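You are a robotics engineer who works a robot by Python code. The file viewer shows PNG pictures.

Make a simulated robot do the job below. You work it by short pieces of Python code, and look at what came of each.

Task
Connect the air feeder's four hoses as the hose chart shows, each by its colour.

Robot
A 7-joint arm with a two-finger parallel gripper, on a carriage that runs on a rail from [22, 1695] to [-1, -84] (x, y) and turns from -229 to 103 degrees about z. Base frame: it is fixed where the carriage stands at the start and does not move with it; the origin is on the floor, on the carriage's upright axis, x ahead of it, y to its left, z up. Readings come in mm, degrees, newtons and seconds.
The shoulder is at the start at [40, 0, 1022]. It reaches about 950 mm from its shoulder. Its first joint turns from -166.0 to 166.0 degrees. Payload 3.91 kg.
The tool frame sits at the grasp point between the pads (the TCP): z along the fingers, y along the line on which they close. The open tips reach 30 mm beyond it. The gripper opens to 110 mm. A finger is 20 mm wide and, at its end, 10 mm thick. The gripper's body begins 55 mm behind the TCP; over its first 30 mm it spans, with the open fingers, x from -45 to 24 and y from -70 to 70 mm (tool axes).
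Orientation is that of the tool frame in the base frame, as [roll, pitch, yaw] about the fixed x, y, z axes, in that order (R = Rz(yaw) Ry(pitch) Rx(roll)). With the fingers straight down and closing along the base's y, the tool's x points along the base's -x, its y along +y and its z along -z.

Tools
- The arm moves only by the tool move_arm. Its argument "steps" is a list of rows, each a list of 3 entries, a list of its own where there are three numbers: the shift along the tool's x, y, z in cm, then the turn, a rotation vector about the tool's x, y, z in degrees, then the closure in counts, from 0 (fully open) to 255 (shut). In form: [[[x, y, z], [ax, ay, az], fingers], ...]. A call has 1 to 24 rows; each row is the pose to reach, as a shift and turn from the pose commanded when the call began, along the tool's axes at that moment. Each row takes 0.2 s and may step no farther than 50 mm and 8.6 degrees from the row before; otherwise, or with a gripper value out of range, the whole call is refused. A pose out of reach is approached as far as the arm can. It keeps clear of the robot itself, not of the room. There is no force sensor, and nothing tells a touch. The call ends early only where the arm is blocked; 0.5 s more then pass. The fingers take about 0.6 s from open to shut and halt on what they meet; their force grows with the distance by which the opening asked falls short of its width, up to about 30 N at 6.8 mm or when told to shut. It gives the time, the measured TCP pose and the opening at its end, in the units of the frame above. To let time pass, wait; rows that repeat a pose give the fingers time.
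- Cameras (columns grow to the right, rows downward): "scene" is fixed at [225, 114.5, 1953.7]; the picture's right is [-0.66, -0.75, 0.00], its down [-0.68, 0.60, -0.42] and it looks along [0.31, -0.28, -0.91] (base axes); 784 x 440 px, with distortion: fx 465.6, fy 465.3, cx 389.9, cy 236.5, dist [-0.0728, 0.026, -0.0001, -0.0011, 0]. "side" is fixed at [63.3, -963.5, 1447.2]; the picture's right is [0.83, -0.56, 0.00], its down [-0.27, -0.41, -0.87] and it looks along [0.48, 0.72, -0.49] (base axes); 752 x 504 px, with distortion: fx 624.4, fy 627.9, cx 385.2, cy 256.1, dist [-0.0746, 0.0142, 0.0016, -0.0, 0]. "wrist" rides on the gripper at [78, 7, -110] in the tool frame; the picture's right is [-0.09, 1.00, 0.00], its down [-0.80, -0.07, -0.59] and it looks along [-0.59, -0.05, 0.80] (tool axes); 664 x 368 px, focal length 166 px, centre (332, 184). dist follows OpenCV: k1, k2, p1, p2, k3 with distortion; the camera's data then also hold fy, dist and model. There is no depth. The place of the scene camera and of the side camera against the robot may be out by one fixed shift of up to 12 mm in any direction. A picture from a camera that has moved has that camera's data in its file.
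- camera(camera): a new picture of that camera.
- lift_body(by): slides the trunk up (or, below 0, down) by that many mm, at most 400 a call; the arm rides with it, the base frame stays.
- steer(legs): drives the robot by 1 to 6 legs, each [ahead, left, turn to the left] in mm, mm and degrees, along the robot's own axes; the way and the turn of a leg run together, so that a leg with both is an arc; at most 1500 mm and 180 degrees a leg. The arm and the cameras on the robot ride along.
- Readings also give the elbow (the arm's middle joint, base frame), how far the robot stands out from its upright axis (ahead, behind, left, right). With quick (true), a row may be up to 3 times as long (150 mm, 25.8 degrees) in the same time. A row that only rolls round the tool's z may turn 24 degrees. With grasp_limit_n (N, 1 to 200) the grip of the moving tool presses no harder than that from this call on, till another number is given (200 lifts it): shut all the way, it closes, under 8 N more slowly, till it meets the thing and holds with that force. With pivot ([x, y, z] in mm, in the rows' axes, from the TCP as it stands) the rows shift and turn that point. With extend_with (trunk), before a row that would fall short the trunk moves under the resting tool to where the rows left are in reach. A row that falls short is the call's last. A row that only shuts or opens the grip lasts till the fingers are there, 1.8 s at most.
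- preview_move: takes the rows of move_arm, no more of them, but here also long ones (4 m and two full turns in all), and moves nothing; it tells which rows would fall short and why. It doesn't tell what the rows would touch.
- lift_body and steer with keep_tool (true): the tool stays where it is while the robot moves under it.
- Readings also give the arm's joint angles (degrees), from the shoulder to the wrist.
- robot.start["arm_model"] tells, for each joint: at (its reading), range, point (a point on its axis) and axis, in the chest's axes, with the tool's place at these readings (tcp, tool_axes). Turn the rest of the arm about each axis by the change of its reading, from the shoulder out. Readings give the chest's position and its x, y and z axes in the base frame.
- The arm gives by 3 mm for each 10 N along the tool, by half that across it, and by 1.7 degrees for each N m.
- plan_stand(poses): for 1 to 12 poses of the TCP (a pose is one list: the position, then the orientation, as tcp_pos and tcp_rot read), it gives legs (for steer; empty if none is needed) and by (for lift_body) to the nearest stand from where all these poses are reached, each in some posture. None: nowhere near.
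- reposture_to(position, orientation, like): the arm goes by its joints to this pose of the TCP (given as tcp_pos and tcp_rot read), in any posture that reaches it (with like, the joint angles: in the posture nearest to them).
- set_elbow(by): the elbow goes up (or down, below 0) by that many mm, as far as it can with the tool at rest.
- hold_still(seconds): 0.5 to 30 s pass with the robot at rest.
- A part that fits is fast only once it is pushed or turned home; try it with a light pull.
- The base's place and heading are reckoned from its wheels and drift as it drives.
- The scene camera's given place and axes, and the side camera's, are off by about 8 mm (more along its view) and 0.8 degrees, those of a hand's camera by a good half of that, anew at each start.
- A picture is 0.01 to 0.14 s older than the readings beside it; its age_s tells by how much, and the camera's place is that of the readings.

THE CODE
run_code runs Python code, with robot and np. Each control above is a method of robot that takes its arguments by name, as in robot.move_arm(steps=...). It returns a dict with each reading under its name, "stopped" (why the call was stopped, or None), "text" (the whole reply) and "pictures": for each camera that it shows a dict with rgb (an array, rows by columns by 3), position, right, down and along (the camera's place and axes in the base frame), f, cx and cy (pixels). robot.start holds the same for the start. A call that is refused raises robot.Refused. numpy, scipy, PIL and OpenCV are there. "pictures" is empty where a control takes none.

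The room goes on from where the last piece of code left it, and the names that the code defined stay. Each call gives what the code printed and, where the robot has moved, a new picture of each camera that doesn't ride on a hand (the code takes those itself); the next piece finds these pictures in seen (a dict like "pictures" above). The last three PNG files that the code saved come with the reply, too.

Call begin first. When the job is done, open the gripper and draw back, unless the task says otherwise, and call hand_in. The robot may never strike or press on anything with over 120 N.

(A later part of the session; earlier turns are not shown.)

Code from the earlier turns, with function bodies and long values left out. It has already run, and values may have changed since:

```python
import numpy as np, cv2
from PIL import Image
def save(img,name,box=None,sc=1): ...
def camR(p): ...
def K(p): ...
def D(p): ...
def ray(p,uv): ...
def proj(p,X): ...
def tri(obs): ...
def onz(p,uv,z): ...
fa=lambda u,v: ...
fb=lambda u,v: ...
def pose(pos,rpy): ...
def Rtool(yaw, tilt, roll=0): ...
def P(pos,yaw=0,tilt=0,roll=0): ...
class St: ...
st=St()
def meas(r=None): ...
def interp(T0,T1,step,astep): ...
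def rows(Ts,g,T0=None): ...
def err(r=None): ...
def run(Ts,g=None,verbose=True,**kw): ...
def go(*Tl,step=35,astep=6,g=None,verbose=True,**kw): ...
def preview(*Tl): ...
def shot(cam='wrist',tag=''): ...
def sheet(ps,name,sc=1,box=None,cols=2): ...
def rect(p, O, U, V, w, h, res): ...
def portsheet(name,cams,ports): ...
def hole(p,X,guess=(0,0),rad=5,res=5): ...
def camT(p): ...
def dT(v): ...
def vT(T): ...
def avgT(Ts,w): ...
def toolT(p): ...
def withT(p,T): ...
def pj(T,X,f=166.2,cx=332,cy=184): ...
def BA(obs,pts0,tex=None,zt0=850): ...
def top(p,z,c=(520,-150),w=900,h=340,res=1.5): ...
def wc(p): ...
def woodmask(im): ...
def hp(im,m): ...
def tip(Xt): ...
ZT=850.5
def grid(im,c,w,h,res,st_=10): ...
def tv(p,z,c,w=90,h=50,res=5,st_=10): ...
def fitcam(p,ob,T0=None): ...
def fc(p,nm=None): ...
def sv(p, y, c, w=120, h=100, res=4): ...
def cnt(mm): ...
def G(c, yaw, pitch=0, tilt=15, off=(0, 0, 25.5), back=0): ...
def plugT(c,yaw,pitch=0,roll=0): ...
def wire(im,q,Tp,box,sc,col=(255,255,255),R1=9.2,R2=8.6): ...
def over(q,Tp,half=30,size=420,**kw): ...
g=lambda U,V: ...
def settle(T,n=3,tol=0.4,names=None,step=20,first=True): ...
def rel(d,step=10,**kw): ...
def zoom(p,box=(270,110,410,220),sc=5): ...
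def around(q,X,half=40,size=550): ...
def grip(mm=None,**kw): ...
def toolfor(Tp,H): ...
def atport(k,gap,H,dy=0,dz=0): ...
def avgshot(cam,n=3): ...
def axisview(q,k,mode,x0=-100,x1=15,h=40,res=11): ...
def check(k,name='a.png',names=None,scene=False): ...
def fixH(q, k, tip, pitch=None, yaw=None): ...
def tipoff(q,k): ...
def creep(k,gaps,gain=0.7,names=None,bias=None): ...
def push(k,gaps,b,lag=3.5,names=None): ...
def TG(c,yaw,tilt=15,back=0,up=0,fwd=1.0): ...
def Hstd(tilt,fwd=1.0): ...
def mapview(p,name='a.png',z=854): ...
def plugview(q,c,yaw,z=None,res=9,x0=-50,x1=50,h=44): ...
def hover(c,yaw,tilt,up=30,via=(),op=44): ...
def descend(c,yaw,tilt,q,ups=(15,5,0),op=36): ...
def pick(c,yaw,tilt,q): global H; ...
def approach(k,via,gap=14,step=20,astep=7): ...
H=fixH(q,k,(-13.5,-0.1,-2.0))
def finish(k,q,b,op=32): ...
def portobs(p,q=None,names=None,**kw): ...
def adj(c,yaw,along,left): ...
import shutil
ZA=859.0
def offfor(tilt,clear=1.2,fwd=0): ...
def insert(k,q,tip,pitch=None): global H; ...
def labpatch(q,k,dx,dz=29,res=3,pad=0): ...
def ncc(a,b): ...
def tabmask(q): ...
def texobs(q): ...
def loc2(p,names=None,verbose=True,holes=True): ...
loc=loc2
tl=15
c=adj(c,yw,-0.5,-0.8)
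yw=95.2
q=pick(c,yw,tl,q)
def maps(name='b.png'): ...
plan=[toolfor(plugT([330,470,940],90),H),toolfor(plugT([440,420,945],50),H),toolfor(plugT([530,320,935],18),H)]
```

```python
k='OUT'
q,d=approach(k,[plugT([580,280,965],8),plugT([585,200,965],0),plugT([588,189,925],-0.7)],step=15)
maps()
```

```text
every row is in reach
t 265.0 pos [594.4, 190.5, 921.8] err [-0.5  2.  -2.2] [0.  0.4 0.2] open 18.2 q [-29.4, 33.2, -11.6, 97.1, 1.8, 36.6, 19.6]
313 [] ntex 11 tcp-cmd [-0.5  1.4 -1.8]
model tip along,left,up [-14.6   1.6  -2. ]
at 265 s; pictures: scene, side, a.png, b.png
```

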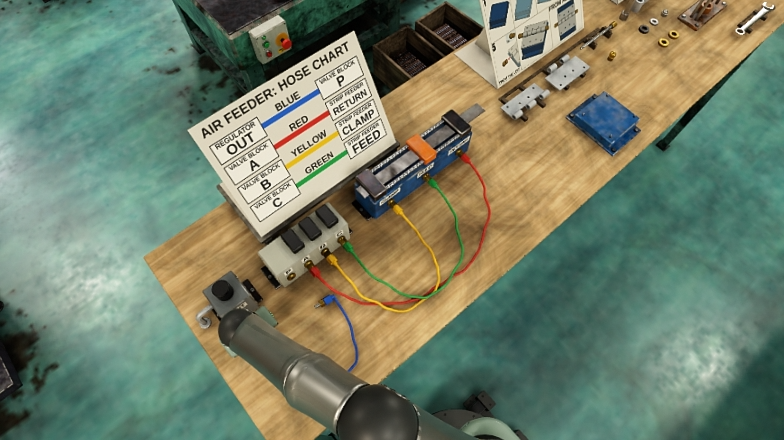

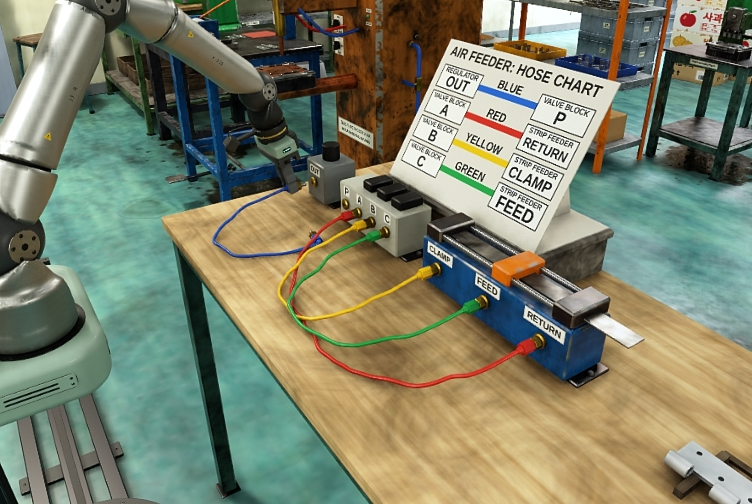

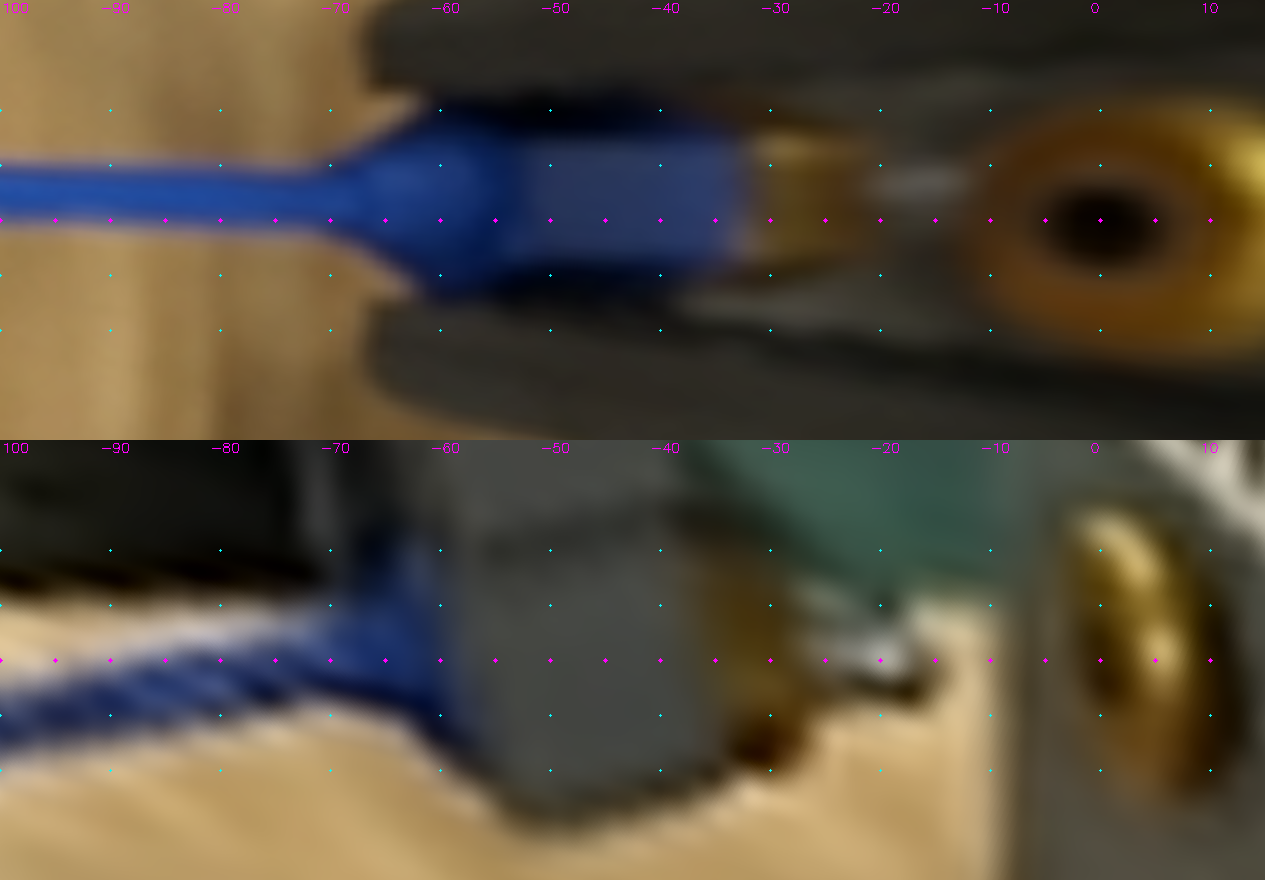

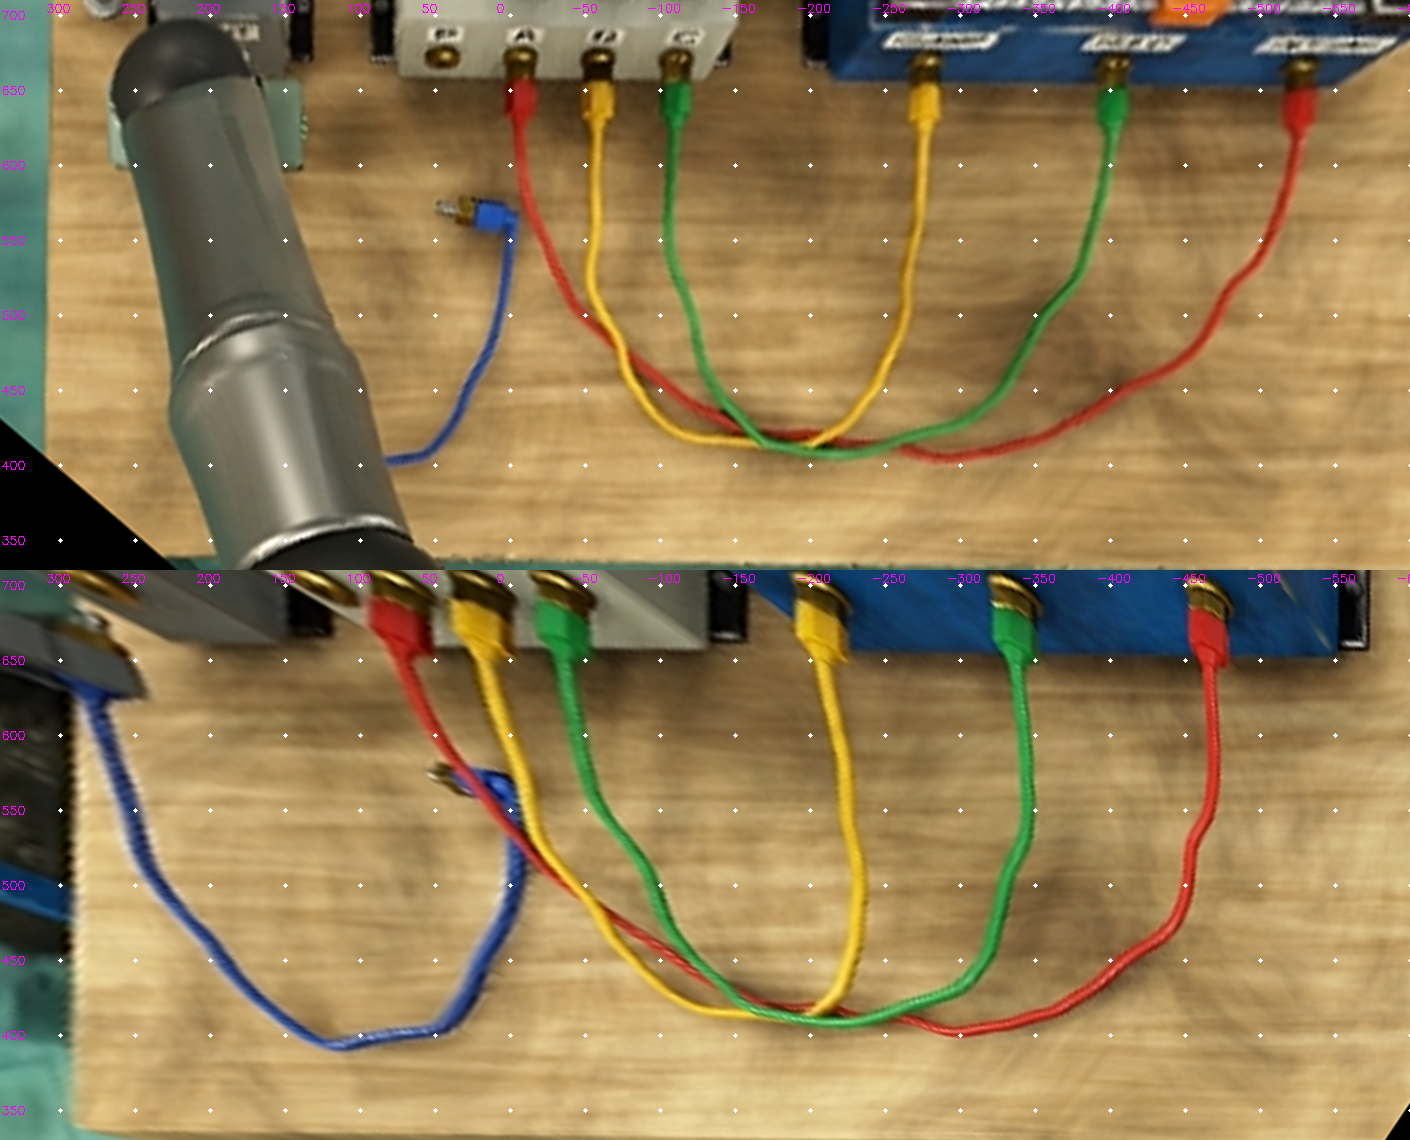

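```python
q,b=insert(k,q,(-14.6,2.3,-1.6))
if tipoff(q,k)[0]>13.8 and finish(k,q,b):
    go(P([560,150,1010],10,15),P([530,60,990],20,15),astep=8)
    q=loc(avgshot('wrist',2))
    Image.fromarray(np.hstack([tv(q,ZA,(550,20),170,170,4),tv(fc(avgshot('side')),ZA,(550,20),170,170,4)])).save('c.png')
```

```text
317 gap asked 12 tip [-12.4   0.   -0.4] bias [-0.  -0.9  1.1] open 18.2 reading err [-0.9  1.1 -1.3]
318 gap asked 9 tip [-8.4 -0.1 -0.8] bias [-0.  -0.9  1.4] open 18.2 reading err [ 0.9  1.3 -2.6]
319 gap asked 6 tip [-5.3 -0.2 -0.4] bias [-0.  -0.8  2. ] open 18.2 reading err [ 1.5  0.8 -2.2]
320 gap asked 3 tip [-2.3 -0.5  1.1] bias [-0.  -0.7  2.3] open 18.2 reading err [ 0.8  0.  -0.9]
321 gap asked 1.5 tip [-0.8 -0.3  0.1] bias [-0.  -0.3  1.5] open 18.2 reading err [ 0.7  1.3 -0.9]
322 depth asked 1 tip [ 1.7 -0.7 -0.1] open 18.2 reading err [ 0.7 -1.  -1.4] [0.  0.3 0.2]
323 depth asked 3 tip [ 3.  -0.1 -0.5] open 18.2 reading err [ 0.4 -0.6 -0.9] [0.  0.4 0.2]
324 depth asked 6 tip [ 4.9 -0.1 -0.5] open 18.2 reading err [-0.9 -0.1 -2.1] [0.  0.1 0.4]
325 depth asked 9 tip [ 7.1 -0.1 -0.4] open 18.2 reading err [-1.6 -1.  -3.1] [0.  0.2 0.4]
326 depth asked 12 tip [ 9.2  0.  -0.5] open 18.2 reading err [-2.9  0.8 -1.4] [-0.2  0.4  0. ]
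327 depth asked 14 tip [ 9.8 -0.1 -0.6] open 18.2 reading err [-3.5 -0.5 -1. ] [-0.1  0.6  0.4]
328 depth asked 16 tip [10.5 -0.1 -0.7] open 18.2 reading err [-4.7 -1.4 -2.3] [-0.1  0.7  0.3]
329 depth asked 18 tip [14.5 -0.  -0.5] open 18.2 reading err [-2.8 -0.9 -1.9] [-0.1  0.7  0.3]
330 depth asked 19 tip [14.6 -0.  -0.6] open 18.2 reading err [-3.8 -0.9 -1.9] [-0.1  0.7  0.3]
331 depth asked 20 tip [14.6 -0.1 -0.6] open 18.2 reading err [-4.8 -0.8 -1.9] [-0.1  0.8  0.1]
332 depth asked 21 tip [14.6 -0.1 -0.7] open 18.2 reading err [-5.8 -0.8 -1.9] [-0.1  0.8  0.1]
333 depth asked 22 tip [14.6  0.  -0.7] open 18.2 reading err [-6.5 -0.8 -1.8] [-0.1  1.2  0.3]
334 ['P'] ntex 13 tcp-cmd [-7.   0.2 -1.4]
model tip along,left,up [14.6  0.  -0.7]
336 depth asked 16.620727161133914 tip [14.6  0.1 -0.7] open 18.2 reading err [-1.2 -0.9 -2. ] [-0.1  0.7  0.1]
337 depth asked 12.120727161133912 tip [14.7  0.2 -0.7] open 18.2 reading err [ 3.  -1.  -2.4] [0.1 0.2 0.1]
338 depth asked 14.620727161133912 tip [14.7  0.1 -0.8] open 18.2 reading err [ 0.5 -1.  -2.4] [0.1 0.2 0.1]
t 277.3 pos [613.2, 187.3, 972.3] err [ 2.7 -0.1 -0.9] [0.2 0.2 0.3] open 32.4 q [-27.9, 31.3, -11.3, 91.0, 1.5, 44.2, 18.5]
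340 ['P'] ntex 13 tcp-cmd [ 2.  -0.1 -0.5]
t 278.9 pos [531.6, 59.4, 990.0] err [ 1.6 -0.6  0. ] [-0.  -0.2  0.2] open 32.4 q [-9.7, 15.0, -5.1, 112.9, 8.5, 37.6, -21.2]
341 [] ntex 16 tcp-cmd [ 0.9 -0.7  0.7]
at 279 s; pictures: scene, side, a.png, b.png, c.png
```

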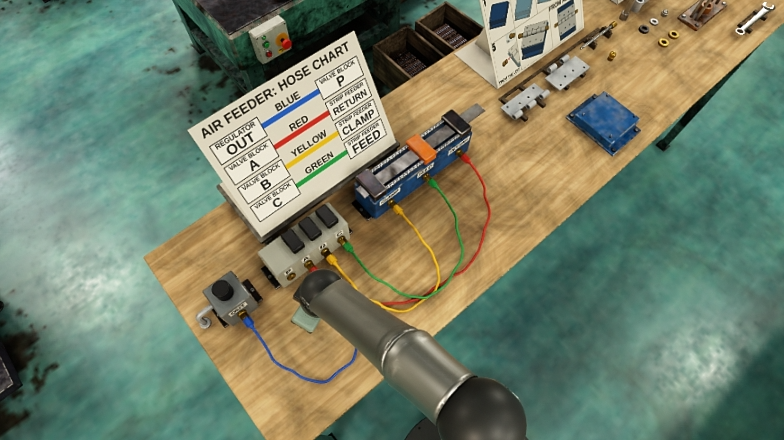

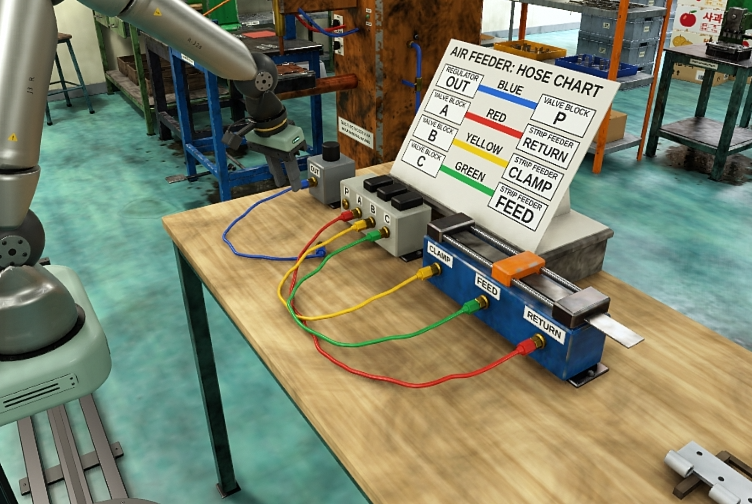

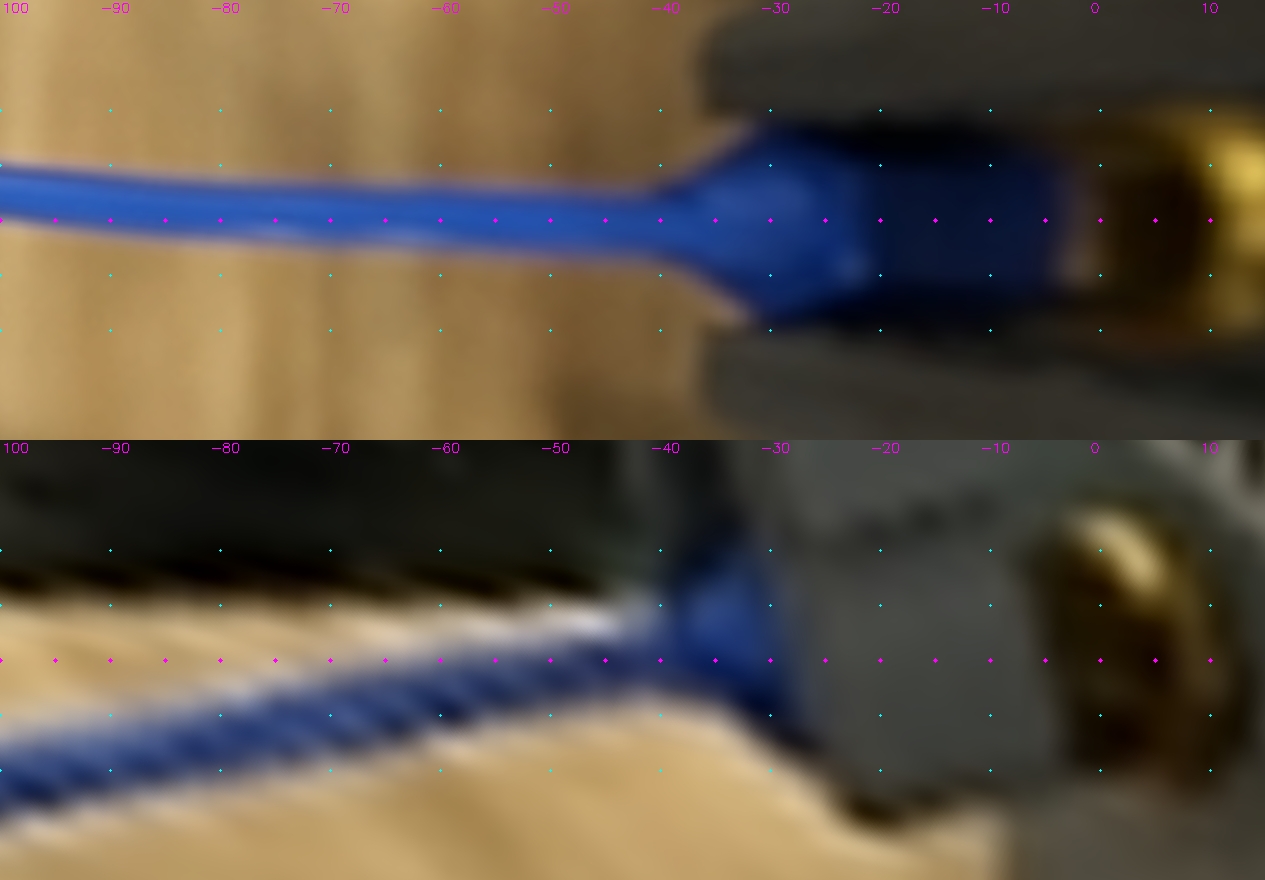

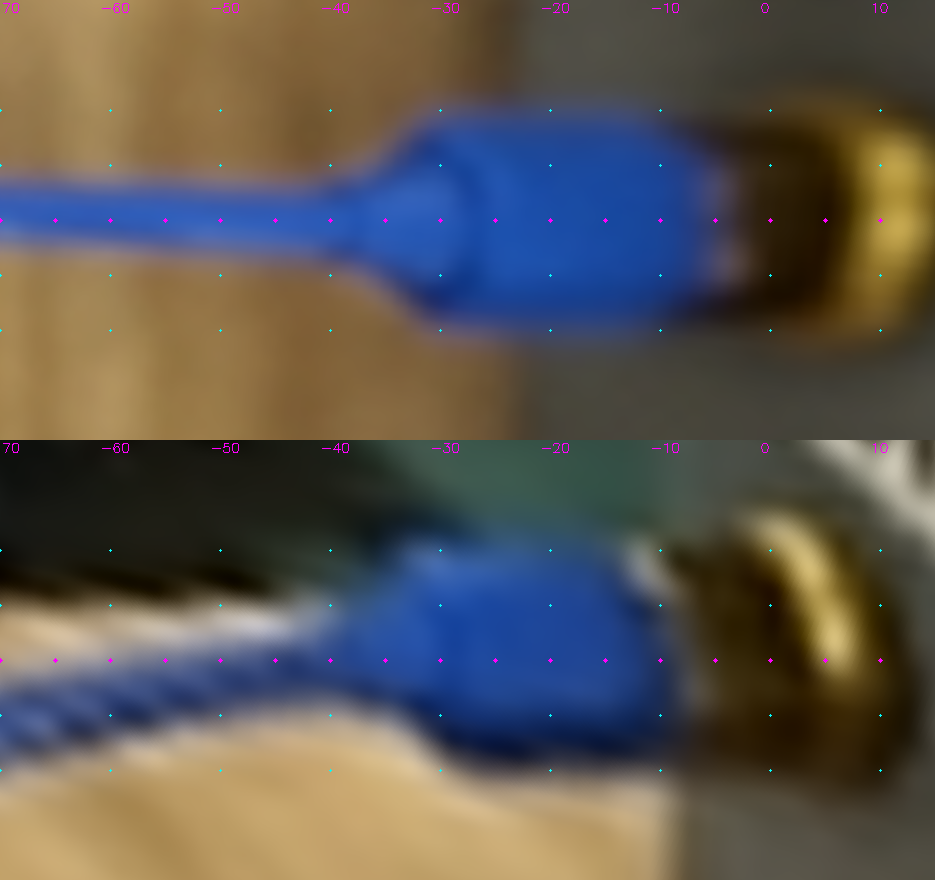

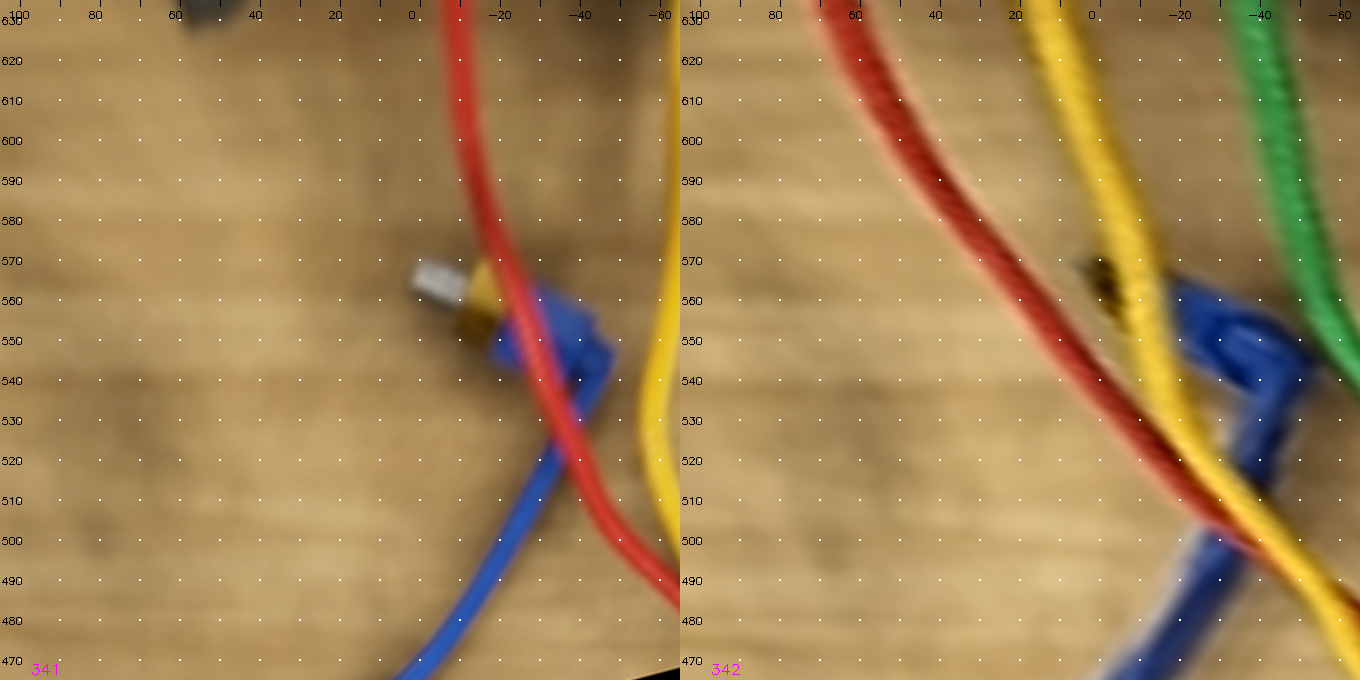

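```python
go(P([450,200,1060],40,15),P([400,400,1080],40,15),astep=8)
m1=fc(shot('scene'));t1=st.last['t']
st.last=robot.hold_still(seconds=5)
m2=fc(shot('scene'));print(t1,st.last['t'])
Image.fromarray(np.hstack([tv(m,ZT+4,(510,100),380,360,1.9,20) for m in (m1,m2)])).save('a.png')
```

```text
t 281.8 pos [402.4, 397.1, 1077.1] err [ 2.4 -2.9 -2.9] [-0.2 -0.3 -0.3] open 32.4 q [-38.7, 15.8, 12.0, 96.9, -7.6, 52.9, 13.7]
281.8 286.8
at 287 s; pictures: scene, side, a.png
```

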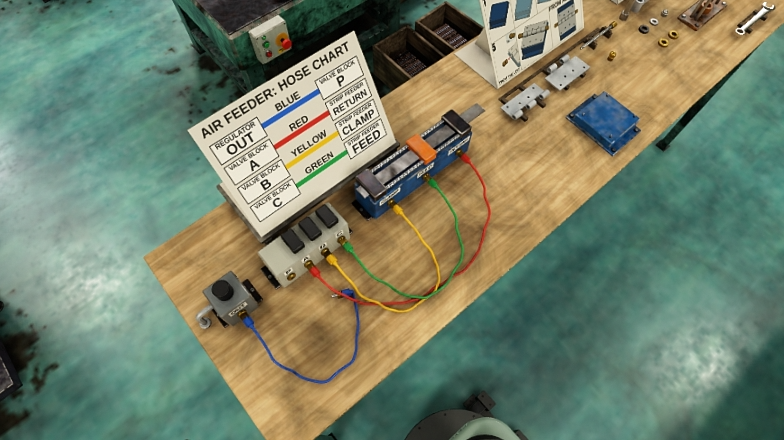

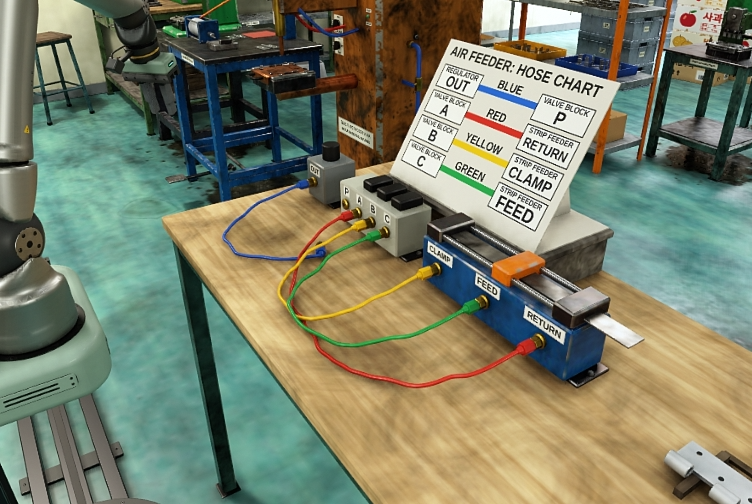

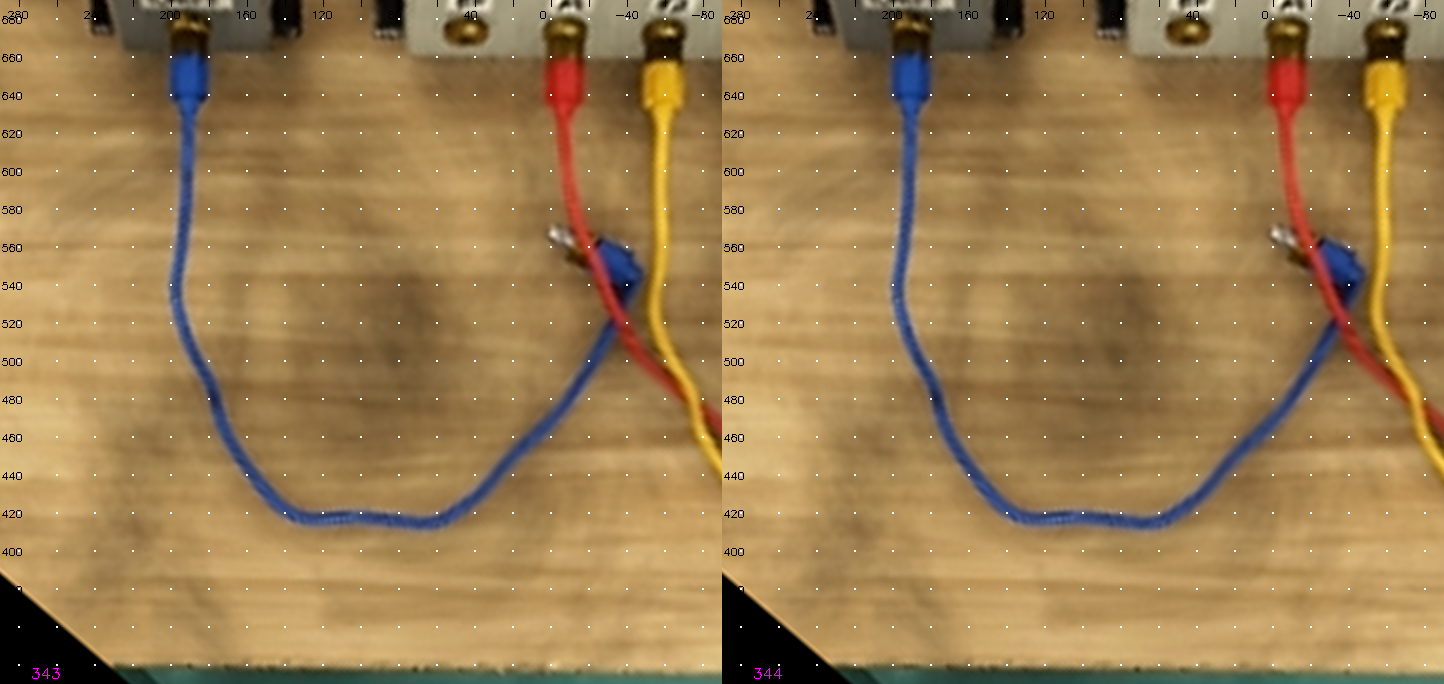

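```python
c=(468,0);yw=-38;tl=8
def TH(c,yaw,up=0,tilt=8,clear=0.8):
    t=np.radians(tilt);h=30*np.cos(t)+10*np.sin(t)+clear-3
    return G([c[0],c[1],ZT+3+up],yaw,0,tilt,(0,0,h/np.cos(t)))
plan=[P([450,150,1040],0,12),TH(c,yw,100),TH(c,yw,30)]
print(preview(*plan,TH(c,yw),TH((387,74),-55,4)))
go(*plan,astep=8,g=cnt(26))
q=loc(avgshot('wrist',2))
Image.fromarray(np.vstack([plugview(q,c,yw,ZT+3),plugview(fc(shot('side')),c,yw,ZT+3)])).save('a.png')
save(q['rgb'][::-1,::-1],'b.png',None,2)
```

```text
every row is in reach
t 290.2 pos [467.6, 0.5, 911.7] err [ 2.8 -2.  -0.7] [ 0.  -0.1  0. ] open 26.2 q [-15.7, 18.3, -14.8, 123.7, -1.1, 32.3, 40.8]
345 [] ntex 22 tcp-cmd [ 2.8 -1.  -1.2]
at 290 s; pictures: scene, side, a.png, b.png
```

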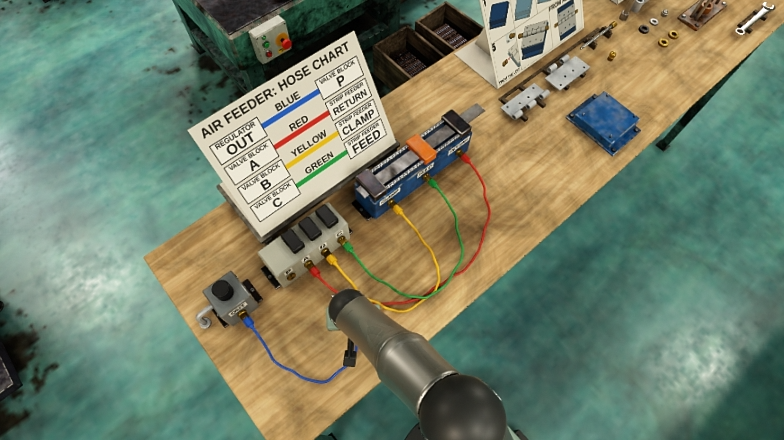

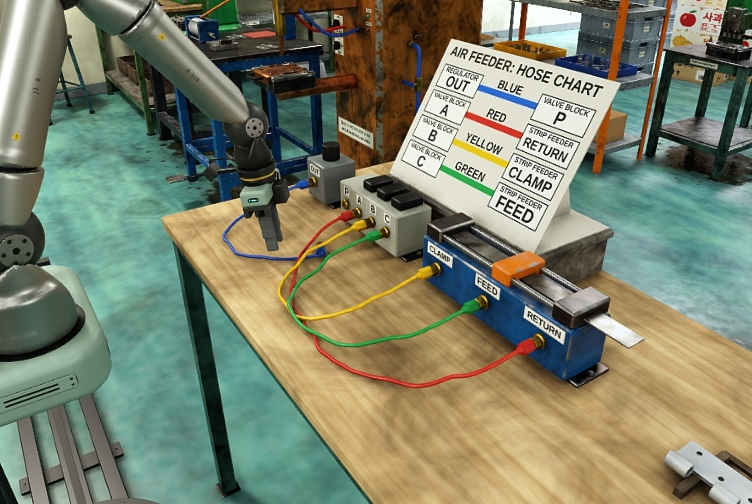

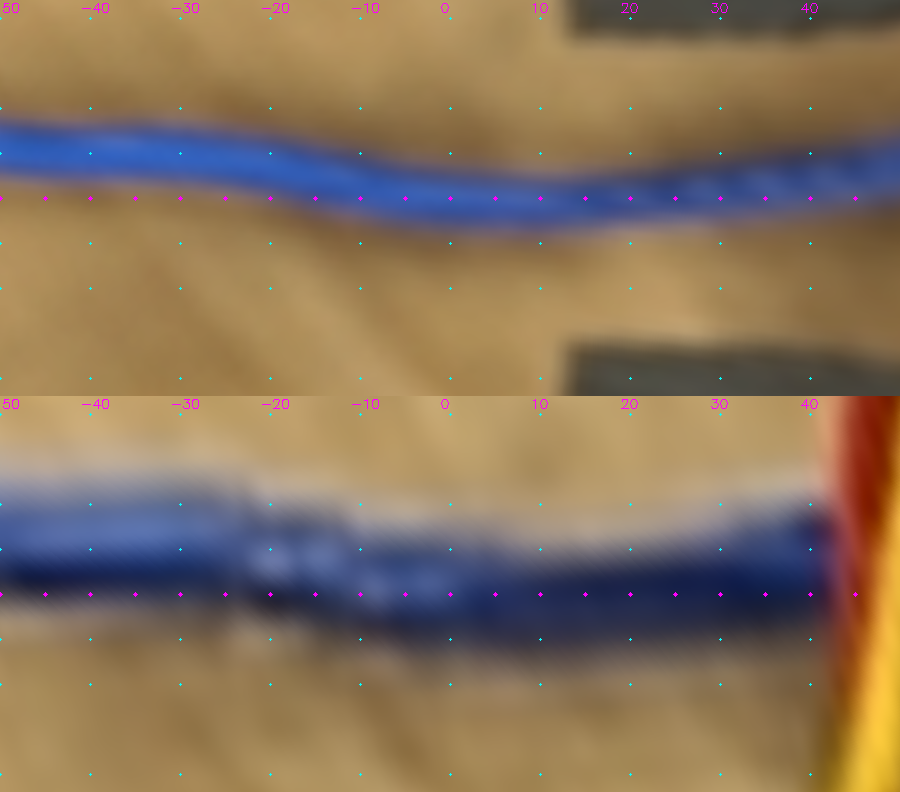

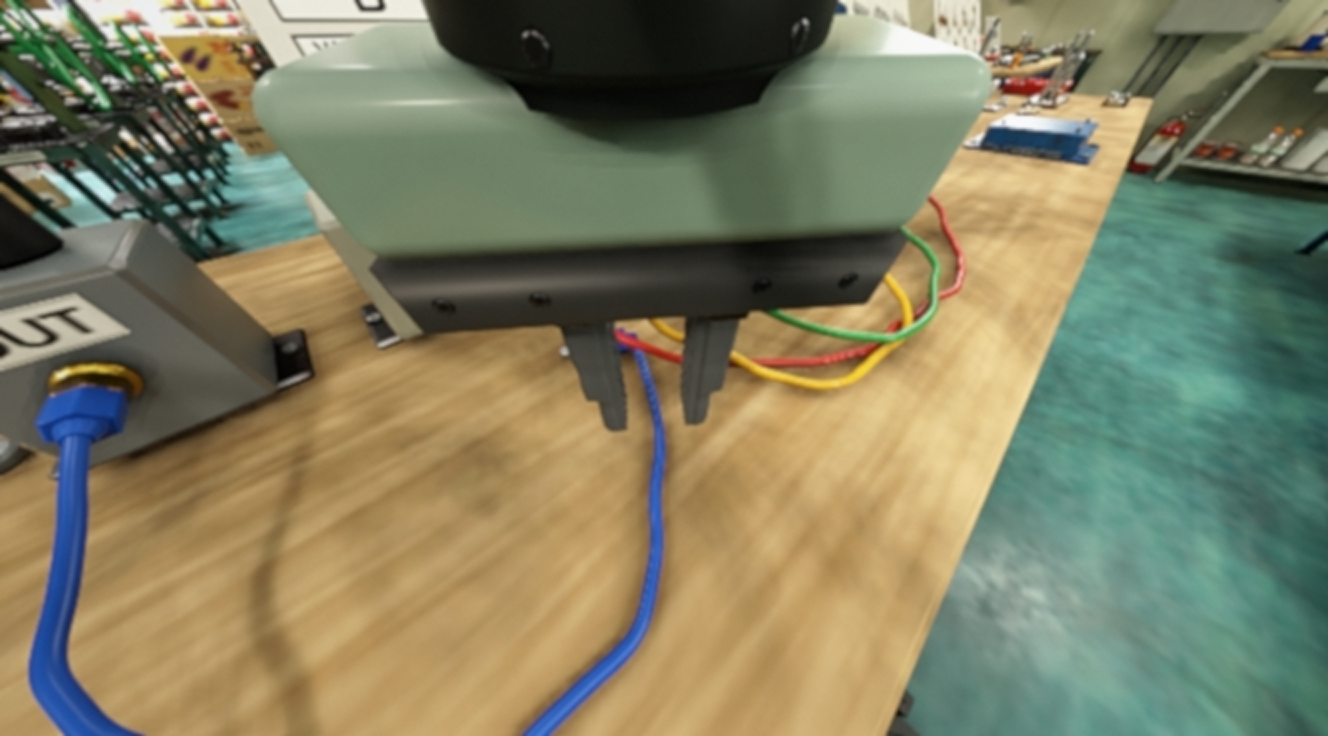

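```python
b=(st.T[:3,3]-q['T'][:3,3])*0.7
for u in (14,5,0):
    T=TH(c,yw,u);Tc=T.copy();Tc[:3,3]+=b;go(Tc,step=8,verbose=False)
    q=loc(shot(),verbose=False);e=q['T'][:3,3]-T[:3,3];print(u,e);b=b-0.7*e
if e[2]>0.5:
    Tc=T.copy();Tc[:3,3]+=b;go(Tc,verbose=False);q=loc(shot(),verbose=False);print(q['T'][:3,3]-T[:3,3])
grip(12,verbose=False);grip(grasp_limit_n=12)
a=zoom(shot(),(290,100,390,210),5)
if st.last['opening']>2.5:
    go(TH(c,yw,5),step=4,verbose=False)
    go(TH((448,38),-40,6),TH((390,72),-53,5),step=10)
q=loc(shot())
Image.fromarray(np.hstack([a,zoom(q,(290,100,390,210),5)])).save('a.png')
Image.fromarray(np.hstack([tv(m,ZT+6,(490,90),380,360,1.9,20) for m in (fc(shot('scene')),fc(shot('side')))])).save('b.png')
```

```text
14 [0.6 0.7 0.7]
5 [-0.4  0.4 -0.3]
0 [ 0.2 -0.2 -0.5]
t 293.6 pos [464.9, 1.7, 882.5] err [ 2.2 -0.7 -0.5] [-0.1 -0.2 -0. ] open 5.5 q [-15.2, 21.5, -14.1, 125.2, -0.2, 27.6, 40.5]
t 297.3 pos [390.1, 76.0, 885.5] err [ 2.5  0.8 -1.9] [ 0.  -0.2 -0.1] open 5.6 q [-35.2, 15.2, -20.6, 135.2, -4.6, 27.5, 72.6]
351 [] ntex 12 tcp-cmd [ 1.5  0.  -0.9]
at 297 s; pictures: scene, side, a.png, b.png
```

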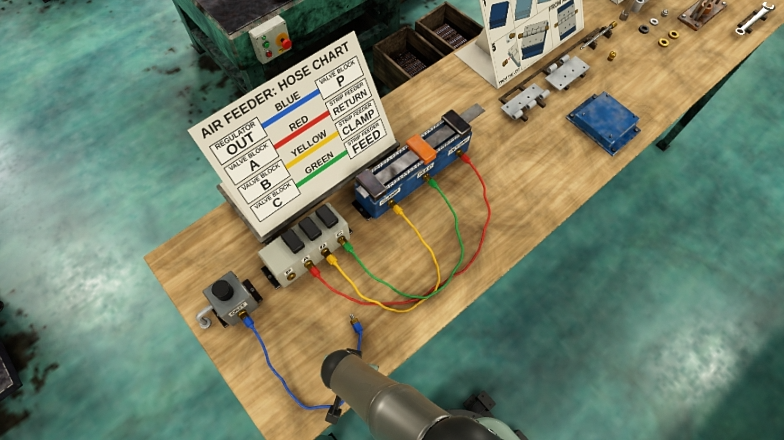

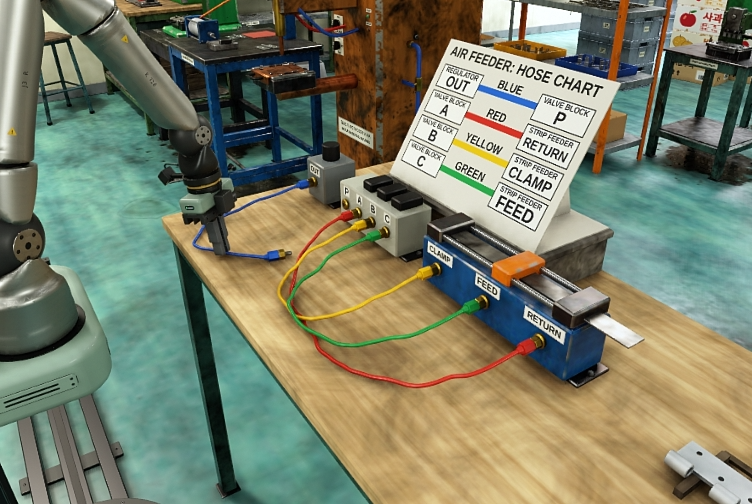

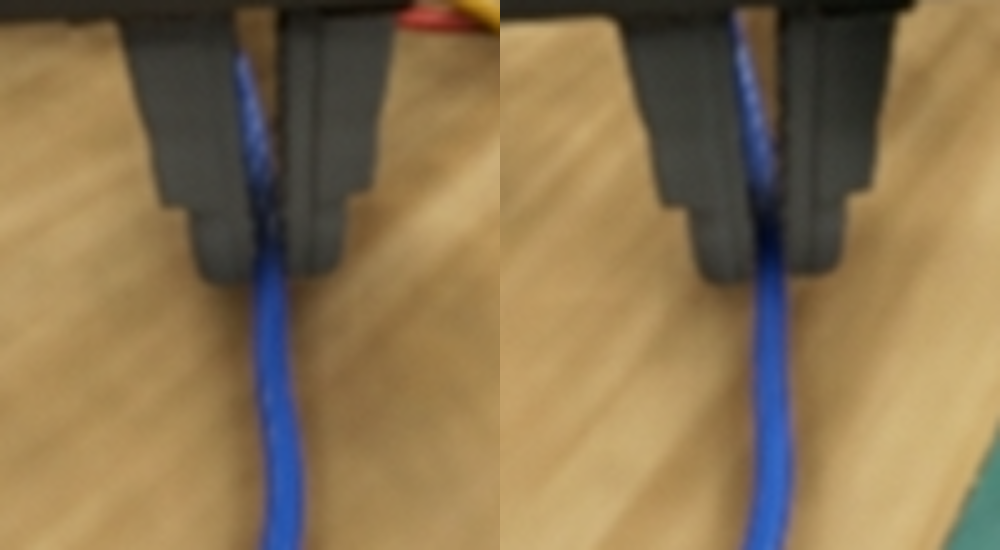

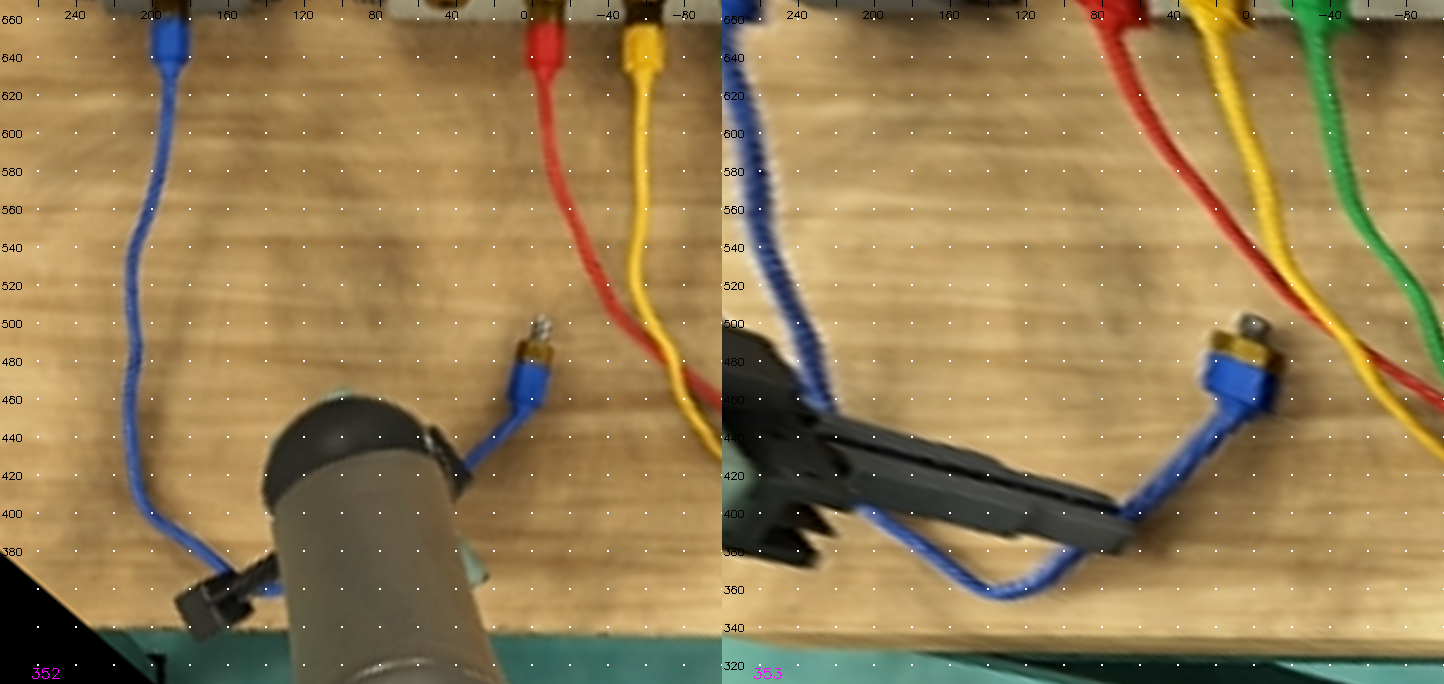

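```python
go(TH((390,72),-53,1.5),step=4,verbose=False)
grip(24,grasp_limit_n=200)
rel([0,0,45],step=15,verbose=False)
c=(467,1);yw=-12;tl=15
q=hover(c,yw,tl,up=40)
Image.fromarray(np.hstack([tv(m,ZA,(470,0),160,160,4) for m in (q,fc(shot('side')))])).save('b.png')
```

```text
t 298.5 pos [389.5, 74.6, 882.7] err [ 1.9 -0.6 -1.2] [ 0.  -0.2  0. ] open 24.6 q [-35.1, 15.7, -20.4, 135.4, -4.5, 26.8, 72.5]
every row is in reach
t 301.2 pos [461.8, 1.9, 922.3] err [ 2.1 -0.7 -0.9] [ 0.2 -0.1  0.2] open 43.7 q [-13.7, 13.3, -13.0, 129.7, -0.8, 22.5, 14.0]
354 [] ntex 16 tcp-cmd [ 2.8 -0.7 -1.3]
at 301 s; pictures: scene, side, a.png, b.png
```

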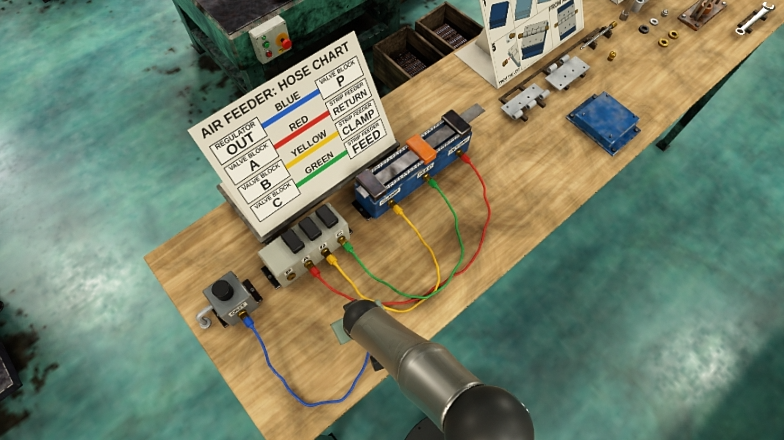

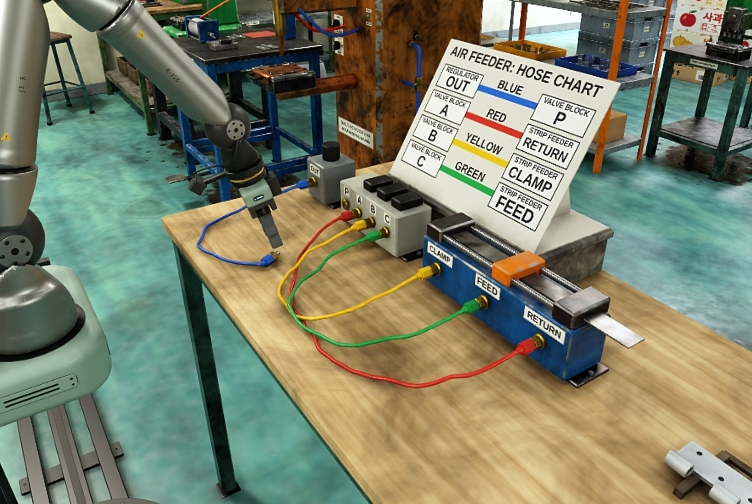

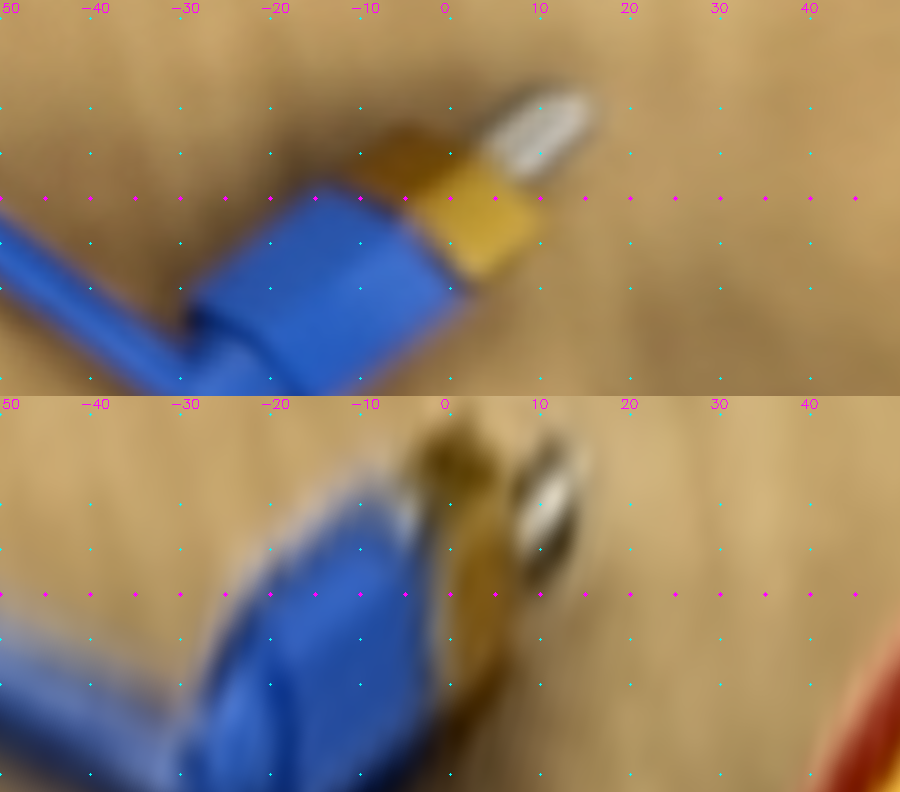

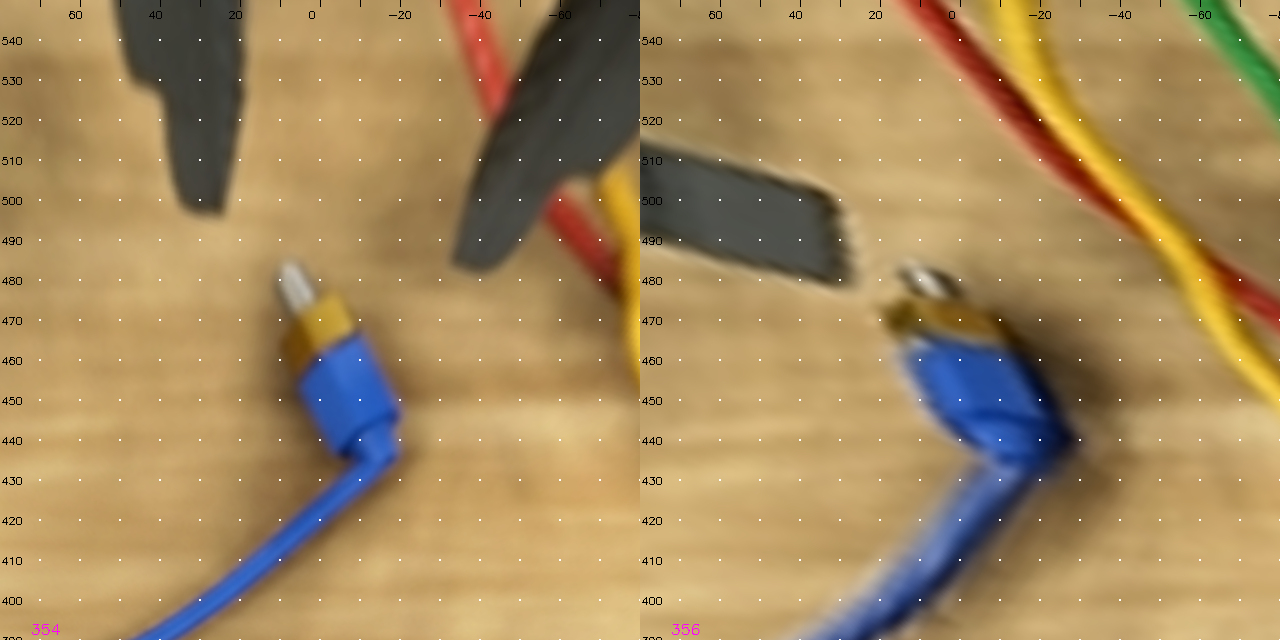

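```python
c=(450.5,-6.8);yw=25
q=hover(c,yw,tl,up=30)
st.last=robot.hold_still(seconds=1.5)
q2=loc(shot())
Image.fromarray(np.vstack([plugview(q,c,yw),plugview(q2,c,yw)])).save('a.png')
```

```text
every row is in reach
t 302.5 pos [444.3, -11.1, 911.6] err [ 0.6 -1.1 -1.6] [-0.  -0.4  0.1] open 43.7 q [12.1, 12.9, 7.4, 132.3, 15.5, 22.4, -44.0]
357 [] ntex 8 tcp-cmd [ 1.5 -0.5 -0.5]
359 [] ntex 8 tcp-cmd [ 1.6 -0.6 -0.3]
at 304 s; pictures: scene, side, a.png
```

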